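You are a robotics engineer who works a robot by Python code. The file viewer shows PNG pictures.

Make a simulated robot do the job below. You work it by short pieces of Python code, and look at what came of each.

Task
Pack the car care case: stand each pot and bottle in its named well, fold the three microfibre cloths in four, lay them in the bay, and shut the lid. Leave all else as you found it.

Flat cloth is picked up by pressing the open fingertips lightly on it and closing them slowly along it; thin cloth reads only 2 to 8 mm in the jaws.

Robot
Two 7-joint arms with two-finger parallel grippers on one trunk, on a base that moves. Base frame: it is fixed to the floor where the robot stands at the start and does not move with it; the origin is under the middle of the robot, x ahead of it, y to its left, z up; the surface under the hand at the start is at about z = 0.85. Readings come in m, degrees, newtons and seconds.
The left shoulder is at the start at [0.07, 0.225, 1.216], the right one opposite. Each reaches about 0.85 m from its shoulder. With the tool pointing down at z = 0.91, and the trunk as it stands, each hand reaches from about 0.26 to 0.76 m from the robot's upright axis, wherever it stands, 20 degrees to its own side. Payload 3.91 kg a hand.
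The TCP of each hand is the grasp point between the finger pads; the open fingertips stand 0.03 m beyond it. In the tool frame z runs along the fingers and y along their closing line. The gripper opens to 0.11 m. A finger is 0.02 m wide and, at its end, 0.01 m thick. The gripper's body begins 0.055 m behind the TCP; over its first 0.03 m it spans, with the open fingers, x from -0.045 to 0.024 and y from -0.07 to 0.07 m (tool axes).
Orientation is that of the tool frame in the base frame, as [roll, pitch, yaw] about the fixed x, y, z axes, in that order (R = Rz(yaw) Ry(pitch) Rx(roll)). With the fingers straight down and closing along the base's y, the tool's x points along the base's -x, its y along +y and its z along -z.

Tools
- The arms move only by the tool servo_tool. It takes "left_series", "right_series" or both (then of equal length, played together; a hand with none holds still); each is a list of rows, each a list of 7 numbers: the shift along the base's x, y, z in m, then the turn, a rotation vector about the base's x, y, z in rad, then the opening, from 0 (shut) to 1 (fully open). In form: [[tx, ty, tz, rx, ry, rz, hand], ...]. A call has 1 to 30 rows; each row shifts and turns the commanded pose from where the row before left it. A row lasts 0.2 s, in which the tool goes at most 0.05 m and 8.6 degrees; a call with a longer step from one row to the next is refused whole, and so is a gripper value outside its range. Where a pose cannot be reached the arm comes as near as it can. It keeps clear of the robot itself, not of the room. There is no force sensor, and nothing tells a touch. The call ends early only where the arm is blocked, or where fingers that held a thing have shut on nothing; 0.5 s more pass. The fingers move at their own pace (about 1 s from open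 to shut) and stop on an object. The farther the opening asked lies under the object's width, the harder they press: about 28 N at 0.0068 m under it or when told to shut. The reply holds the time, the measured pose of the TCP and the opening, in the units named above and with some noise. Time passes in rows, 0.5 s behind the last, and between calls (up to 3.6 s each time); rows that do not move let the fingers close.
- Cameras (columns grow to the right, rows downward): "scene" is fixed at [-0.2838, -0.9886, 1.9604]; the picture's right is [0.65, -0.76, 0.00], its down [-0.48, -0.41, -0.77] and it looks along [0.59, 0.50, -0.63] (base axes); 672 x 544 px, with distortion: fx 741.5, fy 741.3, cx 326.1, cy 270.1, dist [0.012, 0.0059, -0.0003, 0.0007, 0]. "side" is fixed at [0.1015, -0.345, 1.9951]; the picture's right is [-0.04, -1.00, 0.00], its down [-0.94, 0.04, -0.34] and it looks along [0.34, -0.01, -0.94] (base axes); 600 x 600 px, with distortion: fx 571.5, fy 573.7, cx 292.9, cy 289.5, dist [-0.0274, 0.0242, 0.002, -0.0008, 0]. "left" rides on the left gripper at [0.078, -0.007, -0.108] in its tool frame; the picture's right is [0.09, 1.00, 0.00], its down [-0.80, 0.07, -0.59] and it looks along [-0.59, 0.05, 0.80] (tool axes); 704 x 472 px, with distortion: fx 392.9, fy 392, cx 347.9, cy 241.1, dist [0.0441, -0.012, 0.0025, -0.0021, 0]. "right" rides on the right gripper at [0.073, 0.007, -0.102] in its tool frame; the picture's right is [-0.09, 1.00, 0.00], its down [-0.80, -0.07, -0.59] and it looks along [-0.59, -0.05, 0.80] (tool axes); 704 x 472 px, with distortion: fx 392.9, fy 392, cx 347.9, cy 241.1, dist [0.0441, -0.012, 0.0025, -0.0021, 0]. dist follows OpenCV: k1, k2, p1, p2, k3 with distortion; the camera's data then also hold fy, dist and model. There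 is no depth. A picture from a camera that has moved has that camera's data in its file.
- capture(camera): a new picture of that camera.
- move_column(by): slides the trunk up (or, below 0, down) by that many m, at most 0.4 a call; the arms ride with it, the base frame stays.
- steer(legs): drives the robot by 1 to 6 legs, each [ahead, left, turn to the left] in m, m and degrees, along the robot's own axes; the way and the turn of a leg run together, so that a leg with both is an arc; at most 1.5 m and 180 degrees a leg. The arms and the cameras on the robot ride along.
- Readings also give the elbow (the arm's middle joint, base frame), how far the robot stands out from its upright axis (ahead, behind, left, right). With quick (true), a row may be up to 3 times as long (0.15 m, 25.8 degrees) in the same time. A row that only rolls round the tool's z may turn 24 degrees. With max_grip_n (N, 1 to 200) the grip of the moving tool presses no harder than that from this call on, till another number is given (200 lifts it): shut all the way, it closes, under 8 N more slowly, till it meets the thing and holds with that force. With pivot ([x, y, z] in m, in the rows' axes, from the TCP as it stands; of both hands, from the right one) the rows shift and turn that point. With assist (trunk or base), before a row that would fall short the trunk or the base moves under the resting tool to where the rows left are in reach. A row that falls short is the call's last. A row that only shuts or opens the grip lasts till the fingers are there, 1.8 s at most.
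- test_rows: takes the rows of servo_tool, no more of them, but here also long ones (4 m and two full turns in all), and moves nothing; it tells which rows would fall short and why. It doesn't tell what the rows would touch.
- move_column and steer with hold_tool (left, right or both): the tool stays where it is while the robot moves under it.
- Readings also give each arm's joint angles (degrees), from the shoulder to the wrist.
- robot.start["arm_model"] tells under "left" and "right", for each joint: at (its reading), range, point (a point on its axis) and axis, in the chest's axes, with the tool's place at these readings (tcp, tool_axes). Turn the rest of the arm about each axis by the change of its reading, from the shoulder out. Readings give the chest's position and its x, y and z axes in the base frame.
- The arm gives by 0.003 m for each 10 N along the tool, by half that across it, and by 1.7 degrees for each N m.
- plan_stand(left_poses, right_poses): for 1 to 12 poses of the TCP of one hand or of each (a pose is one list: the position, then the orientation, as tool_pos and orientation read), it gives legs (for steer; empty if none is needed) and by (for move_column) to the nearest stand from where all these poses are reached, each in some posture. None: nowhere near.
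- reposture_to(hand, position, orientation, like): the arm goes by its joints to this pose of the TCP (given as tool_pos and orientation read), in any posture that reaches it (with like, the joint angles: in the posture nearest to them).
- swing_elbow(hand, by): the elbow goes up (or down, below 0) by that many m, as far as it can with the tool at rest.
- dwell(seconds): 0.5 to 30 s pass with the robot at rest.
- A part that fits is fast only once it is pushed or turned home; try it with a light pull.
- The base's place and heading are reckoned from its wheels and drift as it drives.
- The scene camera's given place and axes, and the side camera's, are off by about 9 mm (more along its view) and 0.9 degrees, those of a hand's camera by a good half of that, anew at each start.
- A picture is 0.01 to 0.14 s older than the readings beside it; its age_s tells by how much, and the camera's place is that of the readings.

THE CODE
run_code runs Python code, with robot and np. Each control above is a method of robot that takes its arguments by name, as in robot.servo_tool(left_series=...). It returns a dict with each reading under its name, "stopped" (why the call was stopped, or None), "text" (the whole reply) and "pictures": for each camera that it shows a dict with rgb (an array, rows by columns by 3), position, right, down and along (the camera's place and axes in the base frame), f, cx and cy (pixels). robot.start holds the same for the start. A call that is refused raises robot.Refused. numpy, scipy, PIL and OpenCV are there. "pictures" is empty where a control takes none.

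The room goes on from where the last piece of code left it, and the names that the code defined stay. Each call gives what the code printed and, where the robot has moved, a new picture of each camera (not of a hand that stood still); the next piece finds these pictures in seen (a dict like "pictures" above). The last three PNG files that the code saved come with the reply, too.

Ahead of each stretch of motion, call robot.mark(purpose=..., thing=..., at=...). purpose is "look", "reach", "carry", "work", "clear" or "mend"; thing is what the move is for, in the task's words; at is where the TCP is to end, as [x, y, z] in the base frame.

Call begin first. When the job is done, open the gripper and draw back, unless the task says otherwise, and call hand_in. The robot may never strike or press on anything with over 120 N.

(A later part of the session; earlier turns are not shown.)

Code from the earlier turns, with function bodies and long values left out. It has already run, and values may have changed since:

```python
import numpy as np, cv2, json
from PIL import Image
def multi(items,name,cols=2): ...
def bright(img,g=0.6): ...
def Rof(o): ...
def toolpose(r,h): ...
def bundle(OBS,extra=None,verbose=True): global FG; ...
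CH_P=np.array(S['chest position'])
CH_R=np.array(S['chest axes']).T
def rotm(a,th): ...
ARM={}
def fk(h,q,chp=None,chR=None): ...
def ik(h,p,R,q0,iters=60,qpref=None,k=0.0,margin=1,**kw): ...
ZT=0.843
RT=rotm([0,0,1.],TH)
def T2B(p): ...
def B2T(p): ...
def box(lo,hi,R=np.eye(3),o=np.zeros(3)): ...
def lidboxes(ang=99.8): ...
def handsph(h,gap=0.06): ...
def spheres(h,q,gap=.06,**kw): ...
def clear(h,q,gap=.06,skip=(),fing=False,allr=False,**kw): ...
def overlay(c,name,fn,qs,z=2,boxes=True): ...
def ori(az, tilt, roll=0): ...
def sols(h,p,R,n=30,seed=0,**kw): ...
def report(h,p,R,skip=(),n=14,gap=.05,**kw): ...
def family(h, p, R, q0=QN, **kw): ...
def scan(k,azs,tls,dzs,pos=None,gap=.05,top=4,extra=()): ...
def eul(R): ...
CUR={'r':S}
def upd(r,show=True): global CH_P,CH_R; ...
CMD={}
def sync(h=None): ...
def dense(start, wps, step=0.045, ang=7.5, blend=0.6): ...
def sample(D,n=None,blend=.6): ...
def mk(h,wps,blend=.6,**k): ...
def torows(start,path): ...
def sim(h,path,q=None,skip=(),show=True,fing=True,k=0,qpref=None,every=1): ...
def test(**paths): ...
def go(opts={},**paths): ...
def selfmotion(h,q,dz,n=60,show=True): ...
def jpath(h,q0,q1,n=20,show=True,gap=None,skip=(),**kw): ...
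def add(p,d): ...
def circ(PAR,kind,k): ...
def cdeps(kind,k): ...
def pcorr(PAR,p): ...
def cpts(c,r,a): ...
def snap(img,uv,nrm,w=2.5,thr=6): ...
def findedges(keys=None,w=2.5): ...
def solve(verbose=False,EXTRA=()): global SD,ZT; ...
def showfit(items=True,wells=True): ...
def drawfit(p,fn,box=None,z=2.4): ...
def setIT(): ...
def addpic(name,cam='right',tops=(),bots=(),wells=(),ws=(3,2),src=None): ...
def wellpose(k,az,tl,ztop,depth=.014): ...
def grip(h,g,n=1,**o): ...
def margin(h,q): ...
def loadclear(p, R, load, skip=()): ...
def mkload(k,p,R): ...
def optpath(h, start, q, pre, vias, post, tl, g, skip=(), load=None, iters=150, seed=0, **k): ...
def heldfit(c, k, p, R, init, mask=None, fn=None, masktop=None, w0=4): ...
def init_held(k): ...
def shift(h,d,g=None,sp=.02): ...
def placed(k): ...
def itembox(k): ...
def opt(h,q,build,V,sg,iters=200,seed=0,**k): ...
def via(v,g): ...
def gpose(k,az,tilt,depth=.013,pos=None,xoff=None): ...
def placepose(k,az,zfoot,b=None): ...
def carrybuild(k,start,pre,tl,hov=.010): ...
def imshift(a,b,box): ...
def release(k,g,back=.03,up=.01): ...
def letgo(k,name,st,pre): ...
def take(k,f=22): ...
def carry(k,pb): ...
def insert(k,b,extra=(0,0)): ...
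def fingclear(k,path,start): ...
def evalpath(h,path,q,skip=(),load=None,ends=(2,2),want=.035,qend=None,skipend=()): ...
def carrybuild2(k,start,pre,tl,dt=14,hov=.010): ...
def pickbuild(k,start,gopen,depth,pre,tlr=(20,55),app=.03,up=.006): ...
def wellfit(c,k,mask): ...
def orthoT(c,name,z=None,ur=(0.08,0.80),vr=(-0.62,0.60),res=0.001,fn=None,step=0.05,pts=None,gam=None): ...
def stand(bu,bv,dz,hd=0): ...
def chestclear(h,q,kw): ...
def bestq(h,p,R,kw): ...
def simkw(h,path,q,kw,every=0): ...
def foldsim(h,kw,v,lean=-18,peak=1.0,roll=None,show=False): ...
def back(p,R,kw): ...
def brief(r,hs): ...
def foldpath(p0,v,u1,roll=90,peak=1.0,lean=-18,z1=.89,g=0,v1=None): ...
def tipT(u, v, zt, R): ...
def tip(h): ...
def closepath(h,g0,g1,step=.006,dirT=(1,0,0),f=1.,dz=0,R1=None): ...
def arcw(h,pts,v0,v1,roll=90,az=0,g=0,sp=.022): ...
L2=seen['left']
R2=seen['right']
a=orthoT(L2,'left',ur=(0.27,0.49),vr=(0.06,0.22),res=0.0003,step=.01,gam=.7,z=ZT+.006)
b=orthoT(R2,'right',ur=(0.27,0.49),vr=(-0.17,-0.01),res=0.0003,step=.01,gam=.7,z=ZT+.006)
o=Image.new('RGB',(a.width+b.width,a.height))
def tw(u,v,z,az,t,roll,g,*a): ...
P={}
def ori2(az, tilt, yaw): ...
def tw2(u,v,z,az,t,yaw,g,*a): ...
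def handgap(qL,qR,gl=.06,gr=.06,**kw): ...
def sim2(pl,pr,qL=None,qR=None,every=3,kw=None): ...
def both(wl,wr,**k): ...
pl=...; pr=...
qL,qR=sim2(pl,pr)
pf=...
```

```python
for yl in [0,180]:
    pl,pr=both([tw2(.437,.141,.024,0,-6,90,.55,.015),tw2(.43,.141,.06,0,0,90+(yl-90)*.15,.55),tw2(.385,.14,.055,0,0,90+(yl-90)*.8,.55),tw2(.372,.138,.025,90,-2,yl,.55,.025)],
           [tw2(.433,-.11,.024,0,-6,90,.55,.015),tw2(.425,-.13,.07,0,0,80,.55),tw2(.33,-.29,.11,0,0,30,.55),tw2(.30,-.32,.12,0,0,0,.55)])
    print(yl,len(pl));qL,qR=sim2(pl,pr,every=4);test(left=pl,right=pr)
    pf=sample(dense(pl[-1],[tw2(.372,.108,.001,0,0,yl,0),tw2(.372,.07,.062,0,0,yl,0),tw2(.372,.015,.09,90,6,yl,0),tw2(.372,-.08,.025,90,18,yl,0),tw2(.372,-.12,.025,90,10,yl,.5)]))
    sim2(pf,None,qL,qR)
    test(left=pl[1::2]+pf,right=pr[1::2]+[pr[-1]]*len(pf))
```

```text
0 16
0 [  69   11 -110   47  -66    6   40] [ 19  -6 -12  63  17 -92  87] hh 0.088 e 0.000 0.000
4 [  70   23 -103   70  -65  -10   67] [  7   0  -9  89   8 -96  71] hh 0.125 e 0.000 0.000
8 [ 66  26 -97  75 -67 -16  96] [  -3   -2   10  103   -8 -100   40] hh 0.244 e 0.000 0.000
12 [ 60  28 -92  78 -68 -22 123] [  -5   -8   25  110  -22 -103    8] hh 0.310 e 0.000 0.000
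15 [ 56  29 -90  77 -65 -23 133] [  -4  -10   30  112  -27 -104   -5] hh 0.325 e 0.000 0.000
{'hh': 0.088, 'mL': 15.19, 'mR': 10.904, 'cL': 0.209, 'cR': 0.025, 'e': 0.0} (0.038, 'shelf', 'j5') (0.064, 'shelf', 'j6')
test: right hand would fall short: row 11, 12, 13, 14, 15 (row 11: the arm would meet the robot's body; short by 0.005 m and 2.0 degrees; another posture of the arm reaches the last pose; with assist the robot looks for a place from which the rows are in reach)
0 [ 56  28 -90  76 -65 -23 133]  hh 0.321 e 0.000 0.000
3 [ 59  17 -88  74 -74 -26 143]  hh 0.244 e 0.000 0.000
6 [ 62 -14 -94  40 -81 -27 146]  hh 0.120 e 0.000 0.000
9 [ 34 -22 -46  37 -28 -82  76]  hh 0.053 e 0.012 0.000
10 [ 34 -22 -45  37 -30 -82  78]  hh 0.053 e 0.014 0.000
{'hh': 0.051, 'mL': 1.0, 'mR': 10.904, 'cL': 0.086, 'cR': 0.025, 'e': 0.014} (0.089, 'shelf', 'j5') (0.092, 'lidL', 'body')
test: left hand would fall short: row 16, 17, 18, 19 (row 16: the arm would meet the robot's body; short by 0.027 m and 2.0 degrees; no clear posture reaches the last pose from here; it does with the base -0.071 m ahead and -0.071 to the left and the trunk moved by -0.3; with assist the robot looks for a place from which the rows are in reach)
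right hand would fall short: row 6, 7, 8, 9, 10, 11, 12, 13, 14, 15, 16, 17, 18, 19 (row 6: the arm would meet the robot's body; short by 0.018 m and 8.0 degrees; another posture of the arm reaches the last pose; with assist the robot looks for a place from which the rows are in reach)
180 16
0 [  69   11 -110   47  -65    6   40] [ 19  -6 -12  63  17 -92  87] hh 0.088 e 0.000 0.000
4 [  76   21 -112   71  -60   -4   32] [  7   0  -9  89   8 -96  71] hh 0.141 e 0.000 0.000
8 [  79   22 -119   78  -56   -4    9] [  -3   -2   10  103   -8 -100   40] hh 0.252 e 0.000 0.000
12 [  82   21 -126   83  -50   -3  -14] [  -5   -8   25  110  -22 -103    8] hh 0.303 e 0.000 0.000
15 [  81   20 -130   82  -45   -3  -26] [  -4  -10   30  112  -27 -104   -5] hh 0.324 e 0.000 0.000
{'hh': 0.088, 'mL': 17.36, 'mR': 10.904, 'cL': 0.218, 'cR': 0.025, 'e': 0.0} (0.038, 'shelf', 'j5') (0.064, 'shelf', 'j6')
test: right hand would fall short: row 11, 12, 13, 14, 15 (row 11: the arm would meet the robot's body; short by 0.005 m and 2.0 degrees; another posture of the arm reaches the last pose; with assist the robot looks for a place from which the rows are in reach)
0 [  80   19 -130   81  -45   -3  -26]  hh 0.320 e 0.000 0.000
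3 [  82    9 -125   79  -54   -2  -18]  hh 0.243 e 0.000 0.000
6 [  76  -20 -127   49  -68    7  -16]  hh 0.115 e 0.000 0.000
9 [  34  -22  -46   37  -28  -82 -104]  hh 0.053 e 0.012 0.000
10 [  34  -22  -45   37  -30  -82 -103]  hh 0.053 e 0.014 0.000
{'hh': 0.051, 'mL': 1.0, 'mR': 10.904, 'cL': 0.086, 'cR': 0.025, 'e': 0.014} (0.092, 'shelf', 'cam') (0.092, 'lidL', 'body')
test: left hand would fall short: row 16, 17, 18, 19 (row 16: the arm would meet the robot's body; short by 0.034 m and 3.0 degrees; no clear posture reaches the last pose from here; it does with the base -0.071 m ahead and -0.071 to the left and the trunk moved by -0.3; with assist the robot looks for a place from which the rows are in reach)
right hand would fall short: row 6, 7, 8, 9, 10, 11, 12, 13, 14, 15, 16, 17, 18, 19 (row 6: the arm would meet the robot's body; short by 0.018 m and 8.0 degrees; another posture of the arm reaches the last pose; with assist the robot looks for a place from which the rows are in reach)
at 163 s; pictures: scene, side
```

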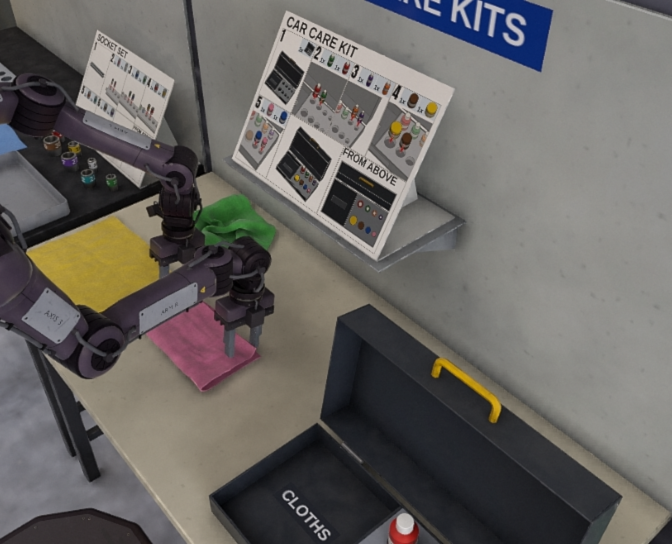

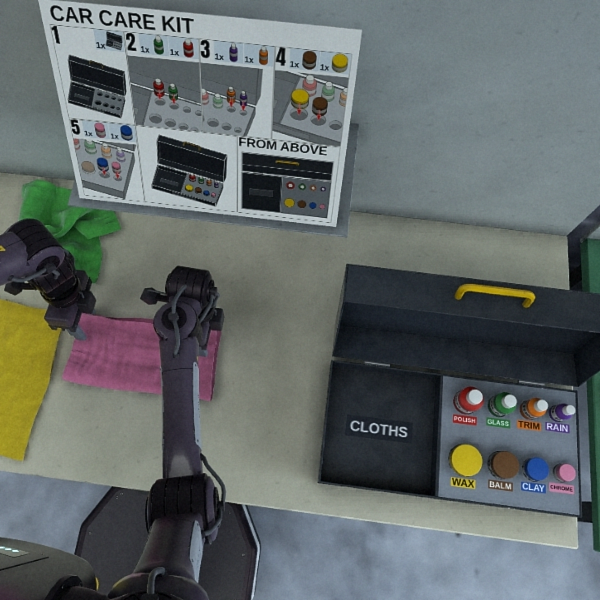

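```python
def tst(h,wps,dv=0,dz=0,du=0,ret=False):
    path=[[w[0]-T2B([du,dv,dz]),w[1],w[2]] for w in wps]
    t=robot.test_rows(**{h+'_series':torows(CMD[h],path)})['text']
    return t
print(ARM['left']['rng'].tolist())
for yl in [180,0]:
  for lean in [18,10,0]:
    for dv,dz in [(0,0),(0,-.1),(-.05,0),(-.05,-.1),(-.1,0)]:
        w=[tw2(.43,.141,.06,0,0,90,.55),tw2(.372,.138,.025,90,-2,yl,.55),tw2(.372,.108,.001,0,0,yl,0),tw2(.372,.07,.062,0,0,yl,0),tw2(.372,.015,.09,90,lean/3,yl,0),tw2(.372,-.04,.07,90,lean*.8,yl,0),tw2(.372,-.083,.022,90,lean,yl,0),tw2(.372,-.106,.02,90,lean*.55,yl,.5),tw2(.372,-.12,.025,90,lean*.3,yl,.5)]
        print(yl,lean,dv,dz,tst('left',w,dv,dz)[:130])
```

```text
[[-66.0, 170.0], [-23.0, 147.0], [-147.0, 147.0], [2.0, 144.0], [-84.0, 84.0], [-115.0, 115.0], [-172.0, 172.0]]
180 18 0 0 left hand would fall short: row 6, 7, 8, 9 (row 6: the arm would meet the other arm; short by 0.051 m and 7.0 degrees; no clear po
180 18 0 -0.1 left hand would fall short: row 6, 7, 8, 9 (row 6: the arm would meet the other arm; short by 0.048 m and 6.0 degrees; no clear po
180 18 -0.05 0 left hand would fall short: row 6, 7, 8, 9 (row 6: the arm would meet the other arm; short by 0.009 m and 1.0 degrees; the last po
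180 18 -0.05 -0.1 left hand would fall short: row 6, 7, 8, 9 (row 6: the arm would meet the other arm; short by 0.008 m and 1.0 degrees; the last po
180 18 -0.1 0 left hand would fall short: row 7, 8, 9 (row 7: the arm would meet the other arm; short by 0.028 m and 2.0 degrees; the last pose 
180 10 0 0 left hand would fall short: row 6, 7, 8, 9 (row 6: the arm would meet the other arm; short by 0.043 m and 3.0 degrees; the last po
180 10 0 -0.1 left hand would fall short: row 6, 7, 8, 9 (row 6: the arm would meet the other arm; short by 0.04 m and 3.0 degrees; the last pos
180 10 -0.05 0 left hand would fall short: row 7, 8, 9 (row 7: the arm would meet the other arm; short by 0.05 m and 2.0 degrees; the last pose i
180 10 -0.05 -0.1 left hand would fall short: row 7, 8, 9 (row 7: the arm would meet the other arm; short by 0.06 m and 2.0 degrees; the last pose i
180 10 -0.1 0 every row is in reach
180 0 0 0 left hand would fall short: row 6, 7, 8, 9 (row 6: the arm would meet the other arm; short by 0.029 m and 0.0 degrees; the last po
180 0 0 -0.1 left hand would fall short: row 6, 7, 8, 9 (row 6: the arm would meet the other arm; short by 0.029 m and 0.0 degrees; the last po
180 0 -0.05 0 left hand would fall short: row 8, 9 (row 8: the arm would meet the other arm; short by 0.025 m and 0.0 degrees; the last pose is 
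180 0 -0.05 -0.1 left hand would fall short: row 7, 8, 9 (row 7: the arm would meet the other arm; short by 0.031 m and 0.0 degrees; the last pose 
180 0 -0.1 0 every row is in reach
0 18 0 0 left hand would fall short: row 6, 7, 8, 9 (row 6: the arm would meet the other arm; short by 0.051 m and 7.0 degrees; no clear po
0 18 0 -0.1 left hand would fall short: row 6, 7, 8, 9 (row 6: the arm would meet the other arm; short by 0.048 m and 6.0 degrees; no clear po
0 18 -0.05 0 left hand would fall short: row 6, 7, 8, 9 (row 6: the arm would meet the other arm; short by 0.009 m and 1.0 degrees; the last po
0 18 -0.05 -0.1 left hand would fall short: row 6, 7, 8, 9 (row 6: the arm would meet the other arm; short by 0.008 m and 1.0 degrees; the last po
0 18 -0.1 0 left hand would fall short: row 7, 8, 9 (row 7: the arm would meet the other arm; short by 0.022 m and 1.0 degrees; the last pose 
0 10 0 0 left hand would fall short: row 6, 7, 8, 9 (row 6: the arm would meet the other arm; short by 0.043 m and 3.0 degrees; the last po
0 10 0 -0.1 left hand would fall short: row 6, 7, 8, 9 (row 6: the arm would meet the other arm; short by 0.04 m and 3.0 degrees; the last pos
0 10 -0.05 0 left hand would fall short: row 7, 8, 9 (row 7: the arm would meet the other arm; short by 0.049 m and 2.0 degrees; the last pose 
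0 10 -0.05 -0.1 left hand would fall short: row 7, 8, 9 (row 7: the arm would meet the other arm; short by 0.058 m and 2.0 degrees; the last pose 
0 10 -0.1 0 every row is in reach
0 0 0 0 left hand would fall short: row 6, 7, 8, 9 (row 6: the arm would meet the other arm; short by 0.029 m and 0.0 degrees; the last po
0 0 0 -0.1 left hand would fall short: row 6, 7, 8, 9 (row 6: the arm would meet the other arm; short by 0.029 m and 0.0 degrees; the last po
0 0 -0.05 0 left hand would fall short: row 8, 9 (row 8: the arm would meet the other arm; short by 0.024 m and 0.0 degrees; the last pose is 
0 0 -0.05 -0.1 left hand would fall short: row 7, 8, 9 (row 7: the arm would meet the other arm; short by 0.031 m and 0.0 degrees; the last pose 
0 0 -0.1 0 every row is in reach
at 163 s; pictures: scene, side
```

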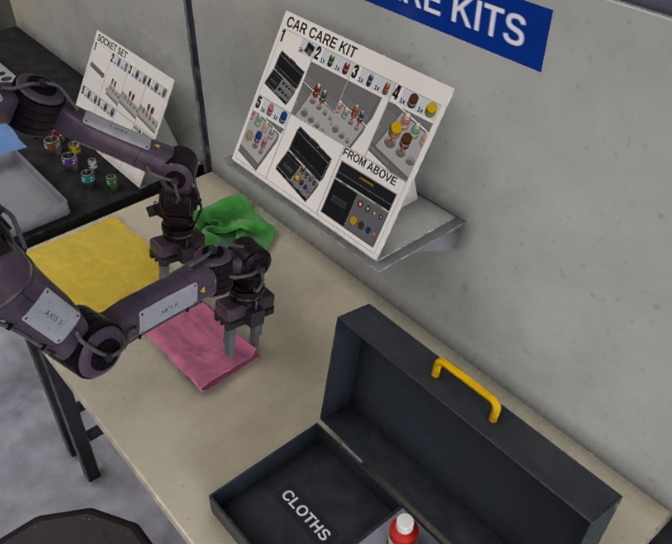

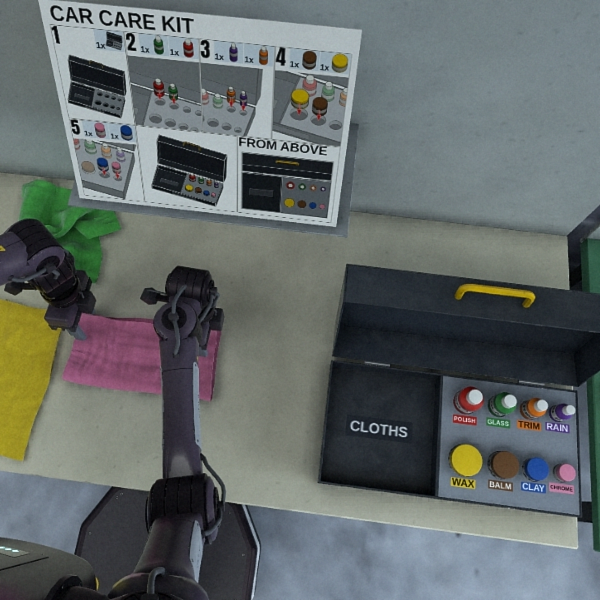

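```python
import re
def tst2(wl,wr,dv=0,dz=0,du=0):
    n=max(len(wl),len(wr));S={}
    for h,w in [('left',wl),('right',wr)]:
        w=list(w)+[w[-1]]*(n-len(w))
        S[h+'_series']=torows(CMD[h],[[x[0]-T2B([du,dv,dz]),x[1],x[2]] for x in w])
    t=robot.test_rows(**S)['text']
    return ' | '.join(re.sub(r';[^;]*$','',l.split('; short by')[0]+' short'+l.split('; short by')[1][:26]) if '; short by' in l else l for l in t.split('\n'))
wr=[tw2(.425,-.13,.07,0,0,90,.55),tw2(.30,-.42,.13,0,0,60,.55)]
for yl in [180]:
  for lean in [18,10,0]:
    for dv,dz in [(0,0),(0,-.1),(-.05,0),(-.05,-.1),(-.1,0)]:
        w=[tw2(.43,.141,.06,0,0,90,.55),tw2(.372,.138,.025,90,-2,yl,.55),tw2(.372,.108,.001,0,0,yl,0),tw2(.372,.07,.062,0,0,yl,0),tw2(.372,.015,.09,90,lean/3,yl,0),tw2(.372,-.04,.07,90,lean*.8,yl,0),tw2(.372,-.083,.022,90,lean,yl,0),tw2(.372,-.106,.02,90,lean*.55,yl,.5),tw2(.372,-.12,.025,90,lean*.3,yl,.5)]
        print(yl,lean,dv,dz,tst2(w,wr,dv,dz))
qR=np.array(CUR['r']['right_joint angles'])
for q in family('right',*CMD['right'][:2],qR)[::3]: print(np.round(q),B2T(fk('right',q)[2][3]).round(2))
```

```text
180 18 0 0 left hand would fall short: row 6, 7, 8, 9 (row 6: the arm would meet the robot's body short 0.005 m and 1.0 degrees
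180 18 0 -0.1 left hand would fall short: row 7, 8, 9 (row 7: the arm would meet the robot's body short 0.055 m and 3.0 degrees | right hand would fall short: row 2, 3, 4, 5, 6, 7, 8, 9 (row 2: joint 6 at its end (1 is at the shoulder) short 0.176 m and 17.0 degrees
180 18 -0.05 0 left hand would fall short: row 7, 8, 9 (row 7: the arm would meet the robot's body short 0.033 m and 2.0 degrees
180 18 -0.05 -0.1 left hand would fall short: row 7 (row 7: the arm would meet the robot's body short 0.011 m and 1.0 degrees | right hand would fall short: row 2, 3, 4, 5, 6, 7, 8, 9 (row 2: joint 6 at its end (1 is at the shoulder) short 0.18 m and 16.0 degrees
180 18 -0.1 0 every row is in reach
180 10 0 0 left hand would fall short: row 7, 8, 9 (row 7: the arm would meet the robot's body short 0.042 m and 1.0 degrees
180 10 0 -0.1 left hand would fall short: row 7, 8, 9 (row 7: the arm would meet the robot's body short 0.011 m and 0.0 degrees | right hand would fall short: row 2, 3, 4, 5, 6, 7, 8, 9 (row 2: joint 6 at its end (1 is at the shoulder) short 0.176 m and 17.0 degrees
180 10 -0.05 0 every row is in reach
180 10 -0.05 -0.1 right hand would fall short: row 2, 3, 4, 5, 6, 7, 8, 9 (row 2: joint 6 at its end (1 is at the shoulder) short 0.18 m and 16.0 degrees
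180 10 -0.1 0 every row is in reach
180 0 0 0 left hand would fall short: row 8, 9 (row 8: the arm would meet the robot's body short 0.017 m and 0.0 degrees
180 0 0 -0.1 right hand would fall short: row 2, 3, 4, 5, 6, 7, 8, 9 (row 2: joint 6 at its end (1 is at the shoulder) short 0.176 m and 17.0 degrees
180 0 -0.05 0 every row is in reach
180 0 -0.05 -0.1 right hand would fall short: row 2, 3, 4, 5, 6, 7, 8, 9 (row 2: joint 6 at its end (1 is at the shoulder) short 0.18 m and 16.0 degrees
180 0 -0.1 0 every row is in reach
[ 34.   2. -14.  44. -73. -78. 171.] [ 0.18 -0.22  1.19]
[ 26.  -2.  -4.  53. -55. -89. 150.] [ 0.14 -0.2   1.17]
[ 20.  -4.  -5.  61. -26. -92. 122.] [ 0.12 -0.18  1.15]
[ 19.  -6. -10.  63.   6. -93.  96.] [ 0.11 -0.18  1.15]
[ 21.  -8. -14.  59.  37. -92.  69.] [ 0.12 -0.16  1.16]
[ 28. -13. -10.  49.  64. -85.  42.] [ 0.15 -0.14  1.18]
[ 35. -22.  11.  40.  78. -67.  21.] [ 0.17 -0.1   1.21]
at 163 s; pictures: scene, side
```

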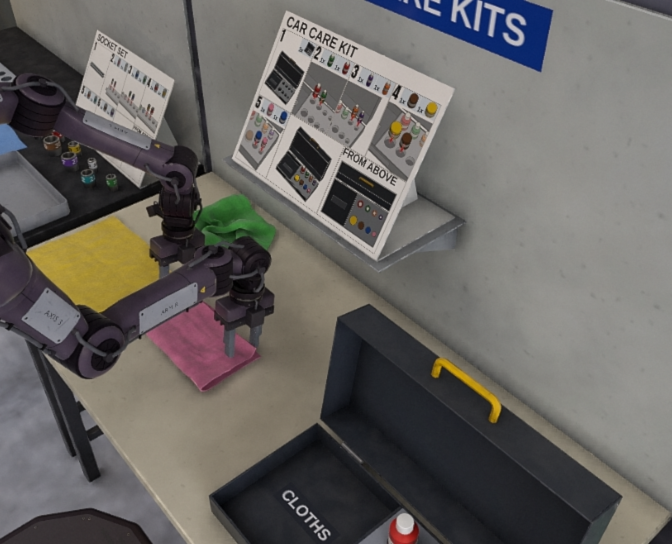

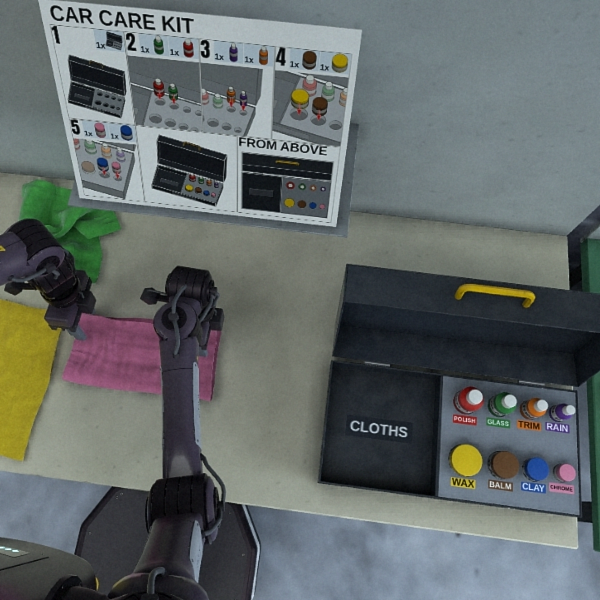

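```python
def seqpath(wps,**k): return sample(dense(list(wps[0][:3]),wps[1:],**k),blend=.3)
def evalseq(h,path,q0,kw,show=0):
    q,e=ik(h,path[0][0],path[0][1],q0,iters=80,**kw);wm=99;we=e;q2=99;wo=(9,);wj=None;q4=999
    for i,(p,R,g) in enumerate(path):
        q,e=ik(h,p,R,q,iters=10,**kw);m=margin(h,q)
        if m.min()<wm: wm=m.min();wj=int(m.argmin())+1
        we=max(we,e);q2=min(q2,q[1]);q4=min(q4,q[3])
        if show:
            wo=min(wo,clear(h,q,**kw))
            if i%show==0 or i==len(path)-1: print('  ',i,B2T(p).round(3),q.round().astype(int),B2T(fk(h,q,**kw)[2][3]).round(2),clear(h,q,**kw),'' if e<1e-3 else 'ERR %.3f'%e)
    return 'm%d(j%d) q2 %d q4 %d e%.0f'%(wm,wj,q2,q4,we*1000),q
def fold1w(v,u0,yaw): return [tw2(u0,v,.001,0,2,yaw,.5),tw2(u0+.03,v,.03,0,0,yaw,0),tw2(u0+.06,v,.062,0,0,yaw,0),tw2(u0+.10,v,.085,0,-4,yaw,0),tw2(u0+.142,v,.088,0,-9,yaw,0),tw2(u0+.182,v,.066,0,-14,yaw,0),tw2(u0+.222,v,.021,0,-18,yaw,0),tw2(u0+.26,v,.022,0,-6,yaw,.5)]
def fold2w(u,v0,yaw,s=-1): return [tw2(u,v0,.001,0,0,yaw,.5),tw2(u,v0+s*.03,.002,0,0,yaw,0),tw2(u,v0+s*.065,.062,0,0,yaw,0),tw2(u,v0+s*.12,.09,-90*s,6,yaw,0),tw2(u,v0+s*.175,.07,-90*s,14,yaw,0),tw2(u,v0+s*.22,.024,-90*s,18,yaw,0),tw2(u,v0+s*.255,.024,-90*s,6,yaw,.5)]
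def bayw(u,v0,yaw,t=22): return [tw2(u,v0,.001,0,0,yaw,.5),tw2(u,v0-.03,.002,0,0,yaw,0),tw2(u-.02,v0-.12,.17,-90,5,yaw,0),tw2(.295,-.40,.18,-90,t,yaw,0),tw2(.295,-.53,.15,-90,t,yaw,0),tw2(.295,-.52,.10,-90,t,yaw,0),tw2(.295,-.455,.025,-90,t,yaw,0)]
qo=np.array([56,39,-114,109,-50,-41,61.]);qo2=qo.copy();qo2[6]=-30;qo3=qo.copy();qo3[6]=140
for bu,bv in [(-.085,.20),(-.09,.25),(-.11,.28)]:
  for dz in [.21,.12,.05,-.03]:
    kw=stand(bu,bv,dz);print('---',bu,bv,dz)
    print('  f1L',evalseq('left',seqpath(fold1w(.468,.178,90)),qo,kw)[0],'| f1R',evalseq('right',seqpath(fold1w(.226,.178,-90)),qo,kw)[0],'| f2L',evalseq('left',seqpath(fold2w(.375,.467,180)),qo2,kw)[0])
    print('  pinkf2',evalseq('right',seqpath(fold2w(.372,.136,180)),qo2,kw)[0],'| bayP',evalseq('right',seqpath(bayw(.372,-.012,180)),qo2,kw)[0],'| bayY',evalseq('right',seqpath(bayw(.375,.318,180)),qo2,kw)[0])
```

```text
--- -0.085 0.2 0.21
  f1L m14(j5) q2 20 q4 41 e0 | f1R m1(j2) q2 -22 q4 18 e11 | f2L m7(j5) q2 -5 q4 48 e0
  pinkf2 m19(j5) q2 17 q4 67 e0 | bayP m9(j5) q2 37 q4 56 e0 | bayY m1(j5) q2 -21 q4 23 e0
--- -0.085 0.2 0.12
  f1L m4(j5) q2 31 q4 60 e0 | f1R m1(j5) q2 -16 q4 23 e0 | f2L m1(j5) q2 0 q4 67 e0
  pinkf2 m7(j5) q2 22 q4 82 e0 | bayP m1(j5) q2 44 q4 66 e4 | bayY m1(j3) q2 -11 q4 49 e8
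--- -0.085 0.2 0.05
  f1L m1(j5) q2 34 q4 70 e0 | f1R m1(j5) q2 -8 q4 44 e0 | f2L m1(j5) q2 0 q4 77 e0
  pinkf2 m1(j5) q2 25 q4 90 e0 | bayP m1(j3) q2 48 q4 67 e50 | bayY m1(j3) q2 -8 q4 59 e54
--- -0.085 0.2 -0.03
  f1L m1(j4) q2 33 q4 79 e9 | f1R m1(j5) q2 -6 q4 55 e0 | f2L m1(j5) q2 0 q4 85 e0
  pinkf2 m1(j5) q2 26 q4 97 e0 | bayP m1(j3) q2 51 q4 59 e98 | bayY m1(j5) q2 -6 q4 58 e102
--- -0.09 0.25 0.21
  f1L m13(j5) q2 14 q4 38 e0 | f1R m1(j3) q2 -20 q4 3 e0 | f2L m4(j2) q2 -18 q4 30 e0
  pinkf2 m22(j5) q2 23 q4 69 e0 | bayP m11(j5) q2 41 q4 36 e0 | bayY m1(j5) q2 -8 q4 35 e0
--- -0.09 0.25 0.12
  f1L m3(j5) q2 25 q4 58 e0 | f1R m1(j5) q2 -4 q4 38 e0 | f2L m1(j5) q2 -11 q4 55 e0
  pinkf2 m9(j5) q2 30 q4 83 e0 | bayP m1(j5) q2 50 q4 51 e0 | bayY m1(j5) q2 0 q4 51 e0
--- -0.09 0.25 0.05
  f1L m1(j5) q2 28 q4 69 e0 | f1R m1(j5) q2 0 q4 53 e0 | f2L m1(j5) q2 -9 q4 66 e0
  pinkf2 m1(j5) q2 33 q4 90 e0 | bayP m1(j3) q2 54 q4 52 e37 | bayY m1(j3) q2 1 q4 52 e46
--- -0.09 0.25 -0.03
  f1L m1(j4) q2 28 q4 77 e8 | f1R m1(j5) q2 2 q4 62 e0 | f2L m1(j5) q2 -9 q4 74 e0
  pinkf2 m1(j5) q2 34 q4 95 e0 | bayP m1(j3) q2 55 q4 48 e84 | bayY m1(j3) q2 2 q4 48 e93
--- -0.11 0.28 0.21
  f1L m11(j5) q2 1 q4 18 e0 | f1R m1(j3) q2 -18 q4 4 e7 | f2L m1(j2) q2 -22 q4 13 e0
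  pinkf2 m23(j5) q2 25 q4 60 e0 | bayP m1(j3) q2 41 q4 7 e0 | bayY m1(j5) q2 -4 q4 7 e0
--- -0.11 0.28 0.12
  f1L m1(j5) q2 17 q4 48 e0 | f1R m1(j5) q2 -4 q4 31 e0 | f2L m1(j5) q2 -21 q4 37 e0
  pinkf2 m11(j5) q2 32 q4 74 e0 | bayP m1(j5) q2 50 q4 27 e0 | bayY m1(j5) q2 2 q4 31 e0
--- -0.11 0.28 0.05
  f1L m1(j5) q2 21 q4 61 e0 | f1R m1(j5) q2 1 q4 49 e0 | f2L m1(j5) q2 -18 q4 52 e0
  pinkf2 m2(j5) q2 36 q4 81 e0 | bayP m1(j3) q2 54 q4 34 e17 | bayY m1(j3) q2 5 q4 34 e28
--- -0.11 0.28 -0.03
  f1L m1(j5) q2 21 q4 70 e0 | f1R m1(j5) q2 3 q4 59 e0 | f2L m1(j5) q2 -17 q4 62 e0
  pinkf2 m1(j5) q2 37 q4 87 e0 | bayP m1(j3) q2 55 q4 27 e63 | bayY m1(j3) q2 6 q4 27 e75
at 163 s; pictures: none, as the robot has not moved
```

```python
for bu,bv,hd in [(-.08,.22,12),(-.08,.20,20),(-.09,.25,10),(-.09,.25,20),(-.08,.16,28)]:
  for dz in [.21,.15]:
    kw=stand(bu,bv,dz,hd);print('---',bu,bv,hd,dz)
    print('  f1L',evalseq('left',seqpath(fold1w(.468,.178,90)),qo,kw)[0],'| f1R',evalseq('right',seqpath(fold1w(.226,.178,-90)),qo,kw)[0],'| f2L',evalseq('left',seqpath(fold2w(.375,.467,180)),qo2,kw)[0],'| f2R',evalseq('right',seqpath(fold2w(.375,.467,180)),qo2,kw)[0])
    print('  pinkf2',evalseq('right',seqpath(fold2w(.372,.136,180)),qo2,kw)[0],'| bayP',evalseq('right',seqpath(bayw(.372,-.012,180)),qo2,kw)[0],'| bayY',evalseq('right',seqpath(bayw(.375,.318,180)),qo2,kw)[0])
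```

```text
--- -0.08 0.22 12 0.21
  f1L m1(j3) q2 -8 q4 17 e1 | f1R m7(j5) q2 7 q4 39 e0 | f2L m1(j2) q2 -22 q4 23 e0 | f2R m1(j2) q2 -22 q4 21 e20
  pinkf2 m25(j5) q2 37 q4 83 e0 | bayP m11(j5) q2 56 q4 56 e0 | bayY m1(j5) q2 6 q4 56 e0
--- -0.08 0.22 12 0.15
  f1L m4(j5) q2 0 q4 29 e0 | f1R m1(j5) q2 14 q4 54 e0 | f2L m1(j5) q2 -22 q4 35 e2 | f2R m1(j2) q2 -22 q4 23 e0
  pinkf2 m16(j5) q2 42 q4 93 e0 | bayP m1(j5) q2 63 q4 63 e1 | bayY m1(j3) q2 10 q4 63 e31
--- -0.08 0.2 20 0.21
  f1L m1(j3) q2 -17 q4 8 e41 | f1R m9(j5) q2 19 q4 51 e0 | f2L m1(j2) q2 -22 q4 29 e0 | f2R m1(j2) q2 -22 q4 8 e0
  pinkf2 m27(j5) q2 44 q4 88 e0 | bayP m1(j3) q2 65 q4 62 e0 | bayY m1(j5) q2 14 q4 62 e0
--- -0.08 0.2 20 0.15
  f1L m1(j3) q2 -18 q4 3 e14 | f1R m1(j5) q2 24 q4 63 e0 | f2L m1(j5) q2 -22 q4 42 e12 | f2R m2(j2) q2 -20 q4 21 e0
  pinkf2 m18(j5) q2 50 q4 98 e0 | bayP m1(j5) q2 72 q4 68 e0 | bayY m1(j3) q2 18 q4 70 e50
--- -0.09 0.25 10 0.21
  f1L m1(j3) q2 -9 q4 17 e2 | f1R m8(j5) q2 6 q4 36 e0 | f2L m1(j2) q2 -22 q4 22 e0 | f2R m1(j2) q2 -22 q4 24 e0
  pinkf2 m26(j5) q2 38 q4 78 e0 | bayP m12(j5) q2 56 q4 43 e0 | bayY m1(j5) q2 8 q4 43 e0
--- -0.09 0.25 10 0.15
  f1L m3(j5) q2 -1 q4 26 e0 | f1R m1(j5) q2 14 q4 52 e0 | f2L m1(j5) q2 -22 q4 34 e4 | f2R m1(j2) q2 -22 q4 19 e0
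  pinkf2 m17(j5) q2 43 q4 87 e0 | bayP m1(j5) q2 62 q4 50 e0 | bayY m1(j3) q2 12 q4 49 e21
--- -0.09 0.25 20 0.21
  f1L m1(j3) q2 -21 q4 8 e52 | f1R m12(j5) q2 26 q4 57 e0 | f2L m1(j2) q2 -22 q4 36 e37 | f2R m10(j2) q2 -12 q4 26 e0
  pinkf2 m30(j3) q2 51 q4 83 e0 | bayP m1(j3) q2 69 q4 46 e0 | bayY m1(j5) q2 22 q4 46 e0
--- -0.09 0.25 20 0.15
  f1L m1(j3) q2 -21 q4 13 e25 | f1R m4(j5) q2 32 q4 68 e0 | f2L m1(j2) q2 -22 q4 45 e25 | f2R m6(j5) q2 -3 q4 44 e0
  pinkf2 m21(j5) q2 57 q4 92 e0 | bayP m2(j3) q2 77 q4 50 e0 | bayY m1(j5) q2 27 q4 52 e46
--- -0.08 0.16 28 0.21
  f1L m1(j3) q2 -17 q4 14 e77 | f1R m10(j5) q2 25 q4 56 e0 | f2L m1(j2) q2 -22 q4 29 e8 | f2R m1(j2) q2 -22 q4 23 e9
  pinkf2 m29(j5) q2 49 q4 92 e0 | bayP m1(j3) q2 70 q4 71 e0 | bayY m1(j5) q2 18 q4 64 e0
--- -0.08 0.16 28 0.15
  f1L m1(j2) q2 -22 q4 8 e57 | f1R m1(j5) q2 28 q4 68 e0 | f2L m1(j2) q2 -22 q4 44 e2 | f2R m5(j2) q2 -17 q4 19 e0
  pinkf2 m19(j5) q2 54 q4 101 e0 | bayP m2(j5) q2 78 q4 76 e0 | bayY m1(j3) q2 22 q4 75 e47
at 163 s; pictures: none, as the robot has not moved
```

```python
pl,pr=both([tw2(.437,.141,.024,0,-6,90,.55,.015),tw2(.432,.143,.06,0,0,90,.55),tw2(.33,.19,.10,0,2,90,.55),tw2(.26,.22,.10,0,2,90,.55)],
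           [tw2(.433,-.11,.024,0,-6,90,.55,.015),tw2(.428,-.108,.065,0,0,80,.55),tw2(.384,-.095,.13,0,0,0,.55)])
print(len(pl));qL,qR=sim2(pl,pr,every=4);test(left=pl,right=pr)
pl,pr=both([tw2(.437,.141,.024,0,-6,90,.55,.015),tw2(.432,.143,.06,0,0,90,.55),tw2(.33,.19,.10,0,2,90,.55),tw2(.26,.22,.10,0,2,90,.55)],
           [tw2(.433,-.11,.024,0,-6,90,.55,.015),tw2(.428,-.108,.06,0,0,80,.55),tw2(.384,-.095,.06,0,0,0,.55)])
print(len(pl));qL,qR=sim2(pl,pr,every=4);test(left=pl,right=pr)
F=family('right',pr[-1][0],pr[-1][1],qR)
for q in F[::3]: print(np.round(q),B2T(fk('right',q)[2][3]).round(2),'%.3f'%handgap(qL,q))
```

```text
16
0 [  69   10 -110   47  -66    7   40] [ 19  -6 -12  63  17 -92  87] hh 0.088 e 0.000 0.000
4 [  72   20 -108   65  -63   -4   47] [ 12  -3 -15  82  10 -94  76] hh 0.094 e 0.000 0.000
8 [  75   37 -107   95  -64  -15   56] [  9  -3 -13  89  -3 -98  58] hh 0.137 e 0.000 0.000
12 [  75   51 -110  114  -63  -23   60] [   7   -5  -10   95  -16 -103   39] hh 0.197 e 0.000 0.000
15 [  74   54 -111  117  -62  -25   59] [   6   -6   -9   97  -21 -105   30] hh 0.204 e 0.000 0.000
{'hh': 0.088, 'mL': 18.213, 'mR': 10.209, 'cL': 0.146, 'cR': 0.014, 'e': 0.0} (0.037, 'shelf', 'j5') (0.064, 'shelf', 'j6')
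test: every row is in reach
16
0 [  69   10 -110   47  -66    7   40] [ 19  -6 -12  63  17 -92  87] hh 0.088 e 0.000 0.000
4 [  72   20 -108   65  -63   -4   47] [ 12  -3 -15  80  10 -92  76] hh 0.092 e 0.000 0.000
8 [  75   37 -107   95  -64  -15   56] [  9  -2 -14  84  -4 -93  59] hh 0.138 e 0.000 0.000
12 [  75   51 -110  114  -63  -23   60] [  6  -2 -12  86 -17 -93  42] hh 0.197 e 0.000 0.000
15 [  74   54 -111  117  -62  -25   59] [  5  -2 -11  87 -23 -93  34] hh 0.204 e 0.000 0.000
{'hh': 0.088, 'mL': 18.213, 'mR': 16.92, 'cL': 0.146, 'cR': 0.03, 'e': 0.0} (0.037, 'shelf', 'j5') (0.064, 'shelf', 'j6')
test: every row is in reach
[ 16.  -4.  -2.  74. -83. -93.  86.] [ 0.09 -0.19  1.14] 0.204
[  9.  -4.  -5.  82. -55. -94.  60.] [ 0.06 -0.19  1.13] 0.204
[  5.  -2. -11.  87. -23. -93.  34.] [ 0.04 -0.19  1.13] 0.204
[  5.  -1. -18.  88.   9. -93.   9.] [ 0.04 -0.2   1.13] 0.204
[  8.  -1. -25.  85.  42. -93. -17.] [ 0.05 -0.19  1.13] 0.189
[ 13.  -3. -29.  78.  72. -94. -44.] [ 0.08 -0.18  1.14] 0.164
at 163 s; pictures: scene, side
```

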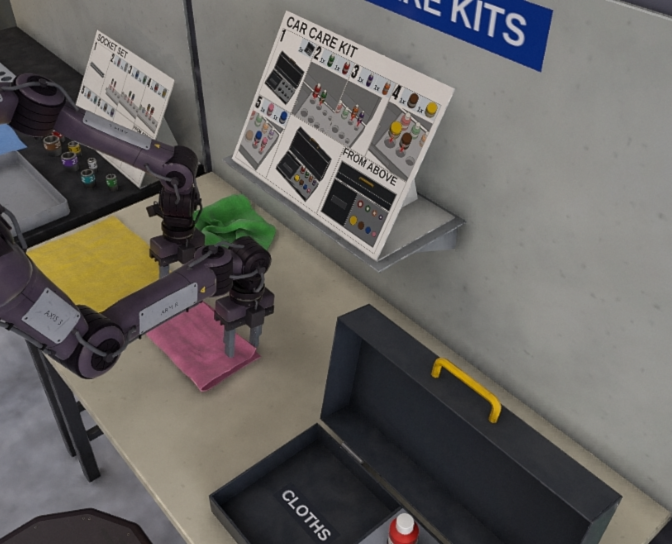

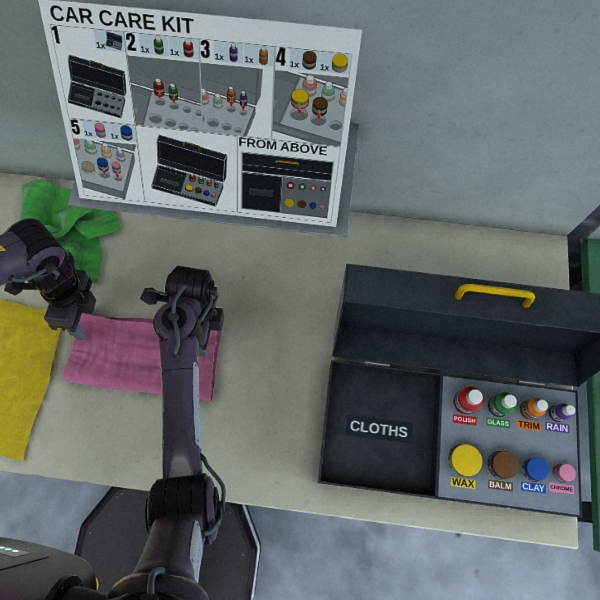

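```python
def rel(w,du,dv,dz=0): return [[x[0]-T2B([du,dv,dz]),x[1],x[2]] for x in w]
du,dv=-.012,.23
w0=[tw2(.433,-.11,.024,0,-6,90,.55),tw2(.428,-.108,.06,0,0,80,.55),tw2(.384,-.095,.06,0,0,0,.55)]
w1=fold2w(.372,.136,0)+[tw2(.372,-.11,.07,0,0,0,.55),tw2(.372,-.012,.06,0,0,0,.55)]+bayw(.372,-.012,0,25)
t=robot.test_rows(right_series=torows(CMD['right'],[list(x[:3]) for x in w0]+rel(w1,du,dv)),left_series=torows(CMD['left'],[list(tw2(.33,.19,.10,0,2,90,.55))]*(len(w0)+len(w1))))['text'];print(t)
kw=stand(-.09,.25,.21)
evalseq('right',seqpath(w1),qR,kw,show=3)
```

```text
every row is in reach
   0 [0.372 0.118 0.882] [  6   1 -11  78 -23 -83  34] [0.03 0.02 1.13] (0.086, 'table', 'body') 
   3 [0.372 0.023 0.963] [  5  -8  16  93 -33 -98  17] [0.03 0.06 1.13] (0.126, 'shelf', 'j6') 
   6 [ 0.372 -0.088  0.908] [ 17  -5  44  73 -36 -94  -4] [0.08 0.04 1.14] (0.092, 'table', 'body') 
   9 [ 0.372 -0.099  0.946] [  8   1  25  86 -32 -94   7] [0.04 0.01 1.13] (0.13, 'shelf', 'j6') 
   12 [ 0.372 -0.013  0.895] [  4   2   9  82 -27 -86  18] [0.02 0.01 1.13] (0.098, 'table', 'body') 
   15 [ 0.362 -0.084  0.962] [  5   0  22  92 -33 -97  11] [0.03 0.02 1.13] (0.137, 'shelf', 'j6') 
   18 [ 0.344 -0.165  1.05 ] [  10    0   34  102  -36 -110    1] [0.05 0.01 1.13] (0.158, 'lidL', 'body') 
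   21 [ 0.315 -0.296  1.054] [   7   15   40   95  -39 -100   -3] [ 0.03 -0.06  1.14] (0.096, 'lidL', 'body') 
   24 [ 0.295 -0.427  1.047] [  4  33  40  77 -38 -84  -4] [ 0.01 -0.15  1.18] (0.102, 'lidL', 'body') 
   27 [ 0.295 -0.508  0.985] [ 12  45  27  47 -28 -63 -11] [ 0.04 -0.19  1.23] (0.102, 'lidL', 'body') 
   30 [ 0.295 -0.442  0.901] [  6  38  19  50 -20 -58  -6] [ 0.03 -0.16  1.2 ] (0.03, 'bayL', 'body')
at 163 s; pictures: scene, side
```

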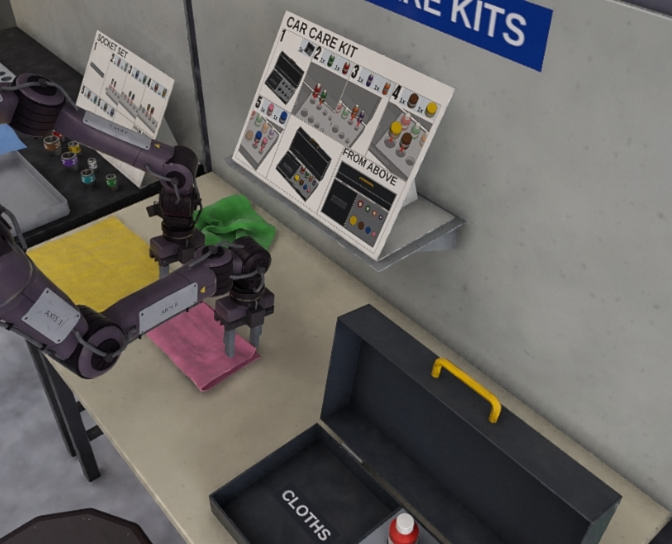

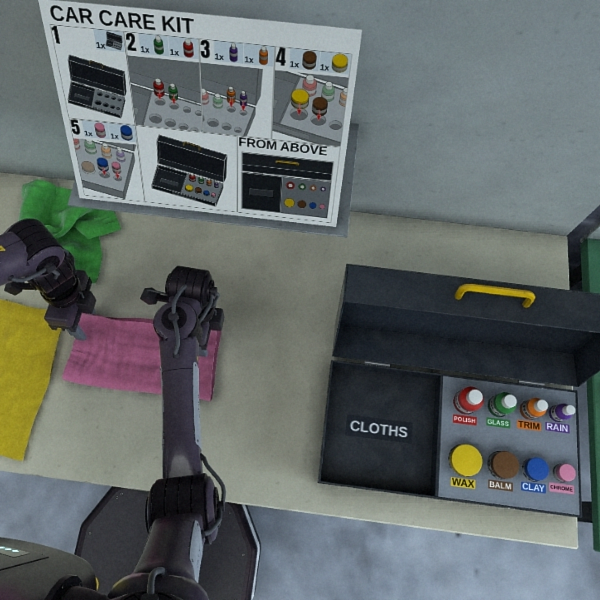

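```python
robot.mark(purpose='clear',thing='pink microfibre cloth',at=pr[-1][0].round(3).tolist())
r=go(left=pl,right=pr)
Sa=robot.capture(camera='side')['pictures']['side'];Ra=robot.capture(camera='right')['pictures']['right']
orthoT(Sa,'side',ur=(0.2,0.55),vr=(-0.25,0.25),res=0.0005,fn='a.png')
```

```text
left T [0.2599 0.2205 0.9798] err mm [0.9 0.5 0.5] deg 0.3 gap 0.0605 q [  74   54 -110  117  -62  -25   59] elb [0.17 0.47 1.36]
right T [ 0.3847 -0.0935  0.9388] err mm [ 0.7  1.5 -0.5] deg 0.1 gap 0.0605 q [  5  -2 -12  87 -21 -93  33] elb [ 0.04 -0.19  1.13]
t 167.3 chest [-0.0701, 0.029, 1.426] stopped None
at 167 s; pictures: scene, right, left, side, a.png
```

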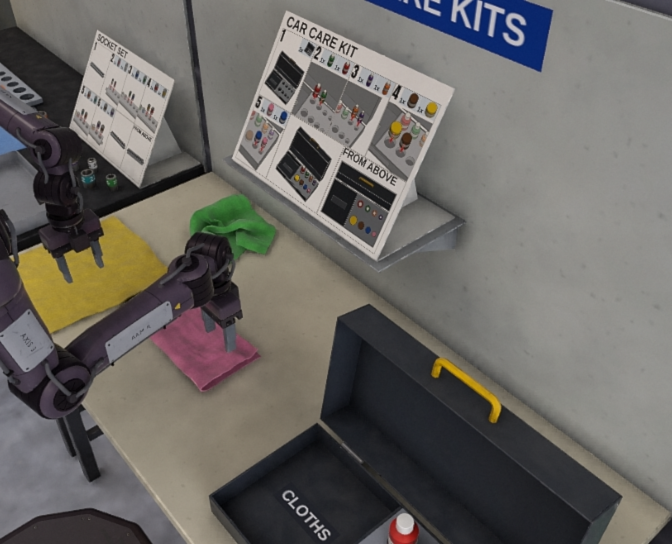

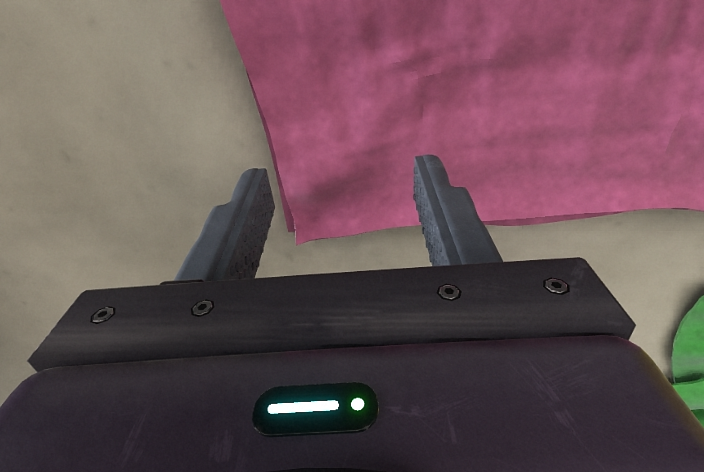

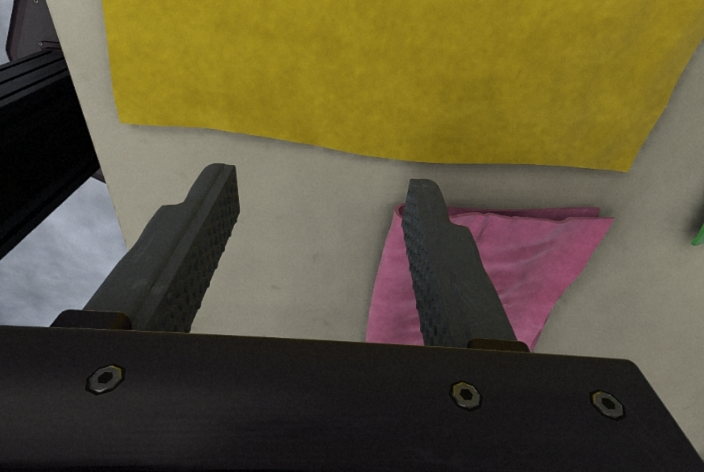

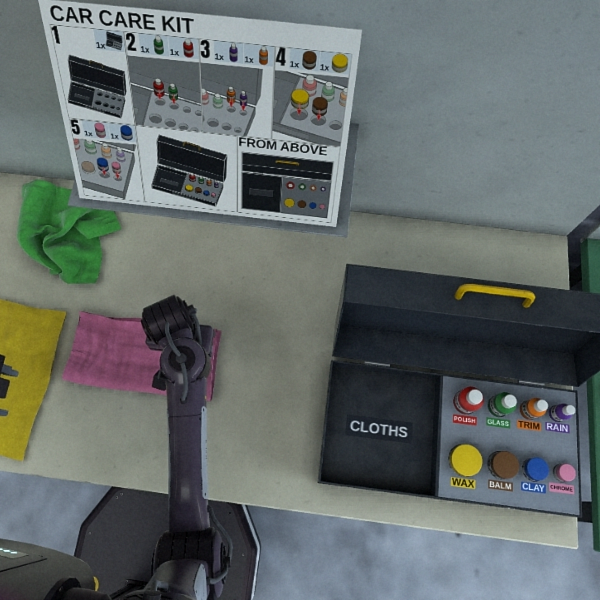

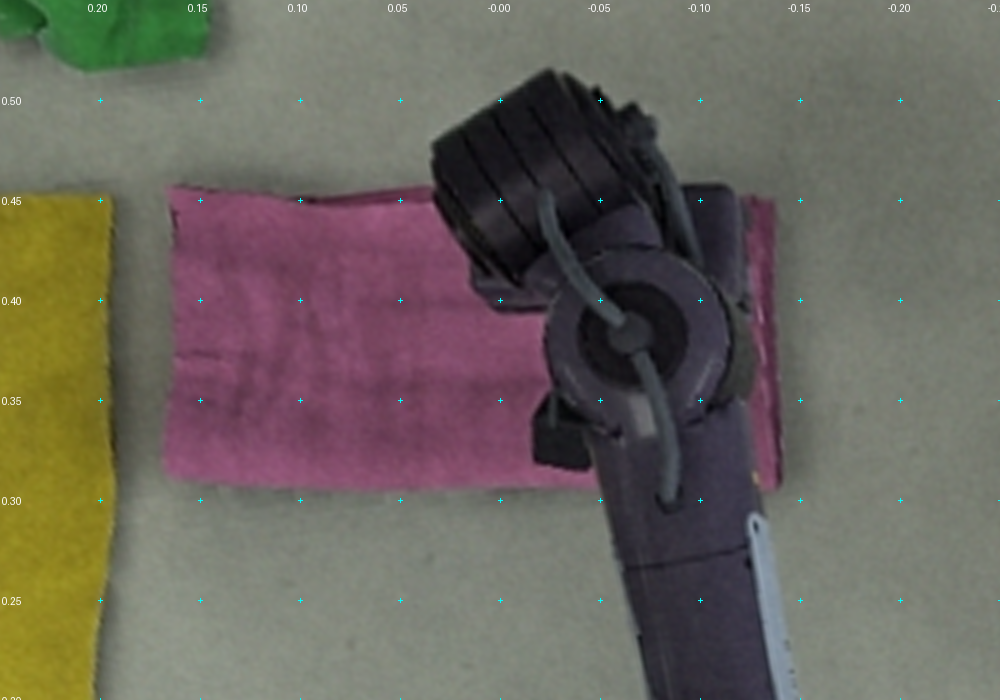

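```python
robot.mark(purpose='reach',thing='pink microfibre cloth',at=T2B([.378,.136,.885]).round(3).tolist())
r=upd(robot.steer(legs=[[-.011,.23,0]]));sync()
print(B2T([*r['robot x, y, heading'][:2],0]),tip('left'),tip('right'))
```

```text
time: 169.8
left_tool_pos: [0.3223, 0.4087, 0.9792]
left_orientation: [178.2, 0.4, 80.6]
left_finger_gap: 0.0605
left_joint angles: [73.4, 54.3, -110.4, 117.3, -61.7, -25.2, 58.8]
left_elbow: [0.279, 0.671, 1.365]
right_tool_pos: [0.3927, 0.0784, 0.9393]
right_orientation: [-179.9, -0.1, 170.4]
right_finger_gap: 0.0605
right_joint angles: [5.4, -2.4, -11.6, 87.5, -21.3, -93.4, 32.9]
right_elbow: [0.035, 0.037, 1.13]
trunk travel left (down, up): [-0.921, 0.019]
robot x, y, heading: [-0.0455, 0.2606, -9.7]
stands out: [0.52, 0.26, 0.53, 0.28]
chest position: [-0.0409, 0.2645, 1.426]
chest axes: [[0.9854, -0.1703, -0.0033], [0.1703, 0.9854, -0.0019], [0.0036, 0.0013, 1.0]]
[-0.0879  0.2495  0.    ] [0.2514 0.4561 0.0999] [0.3743 0.1421 0.06  ]
at 170 s; pictures: scene, right, left, side
```

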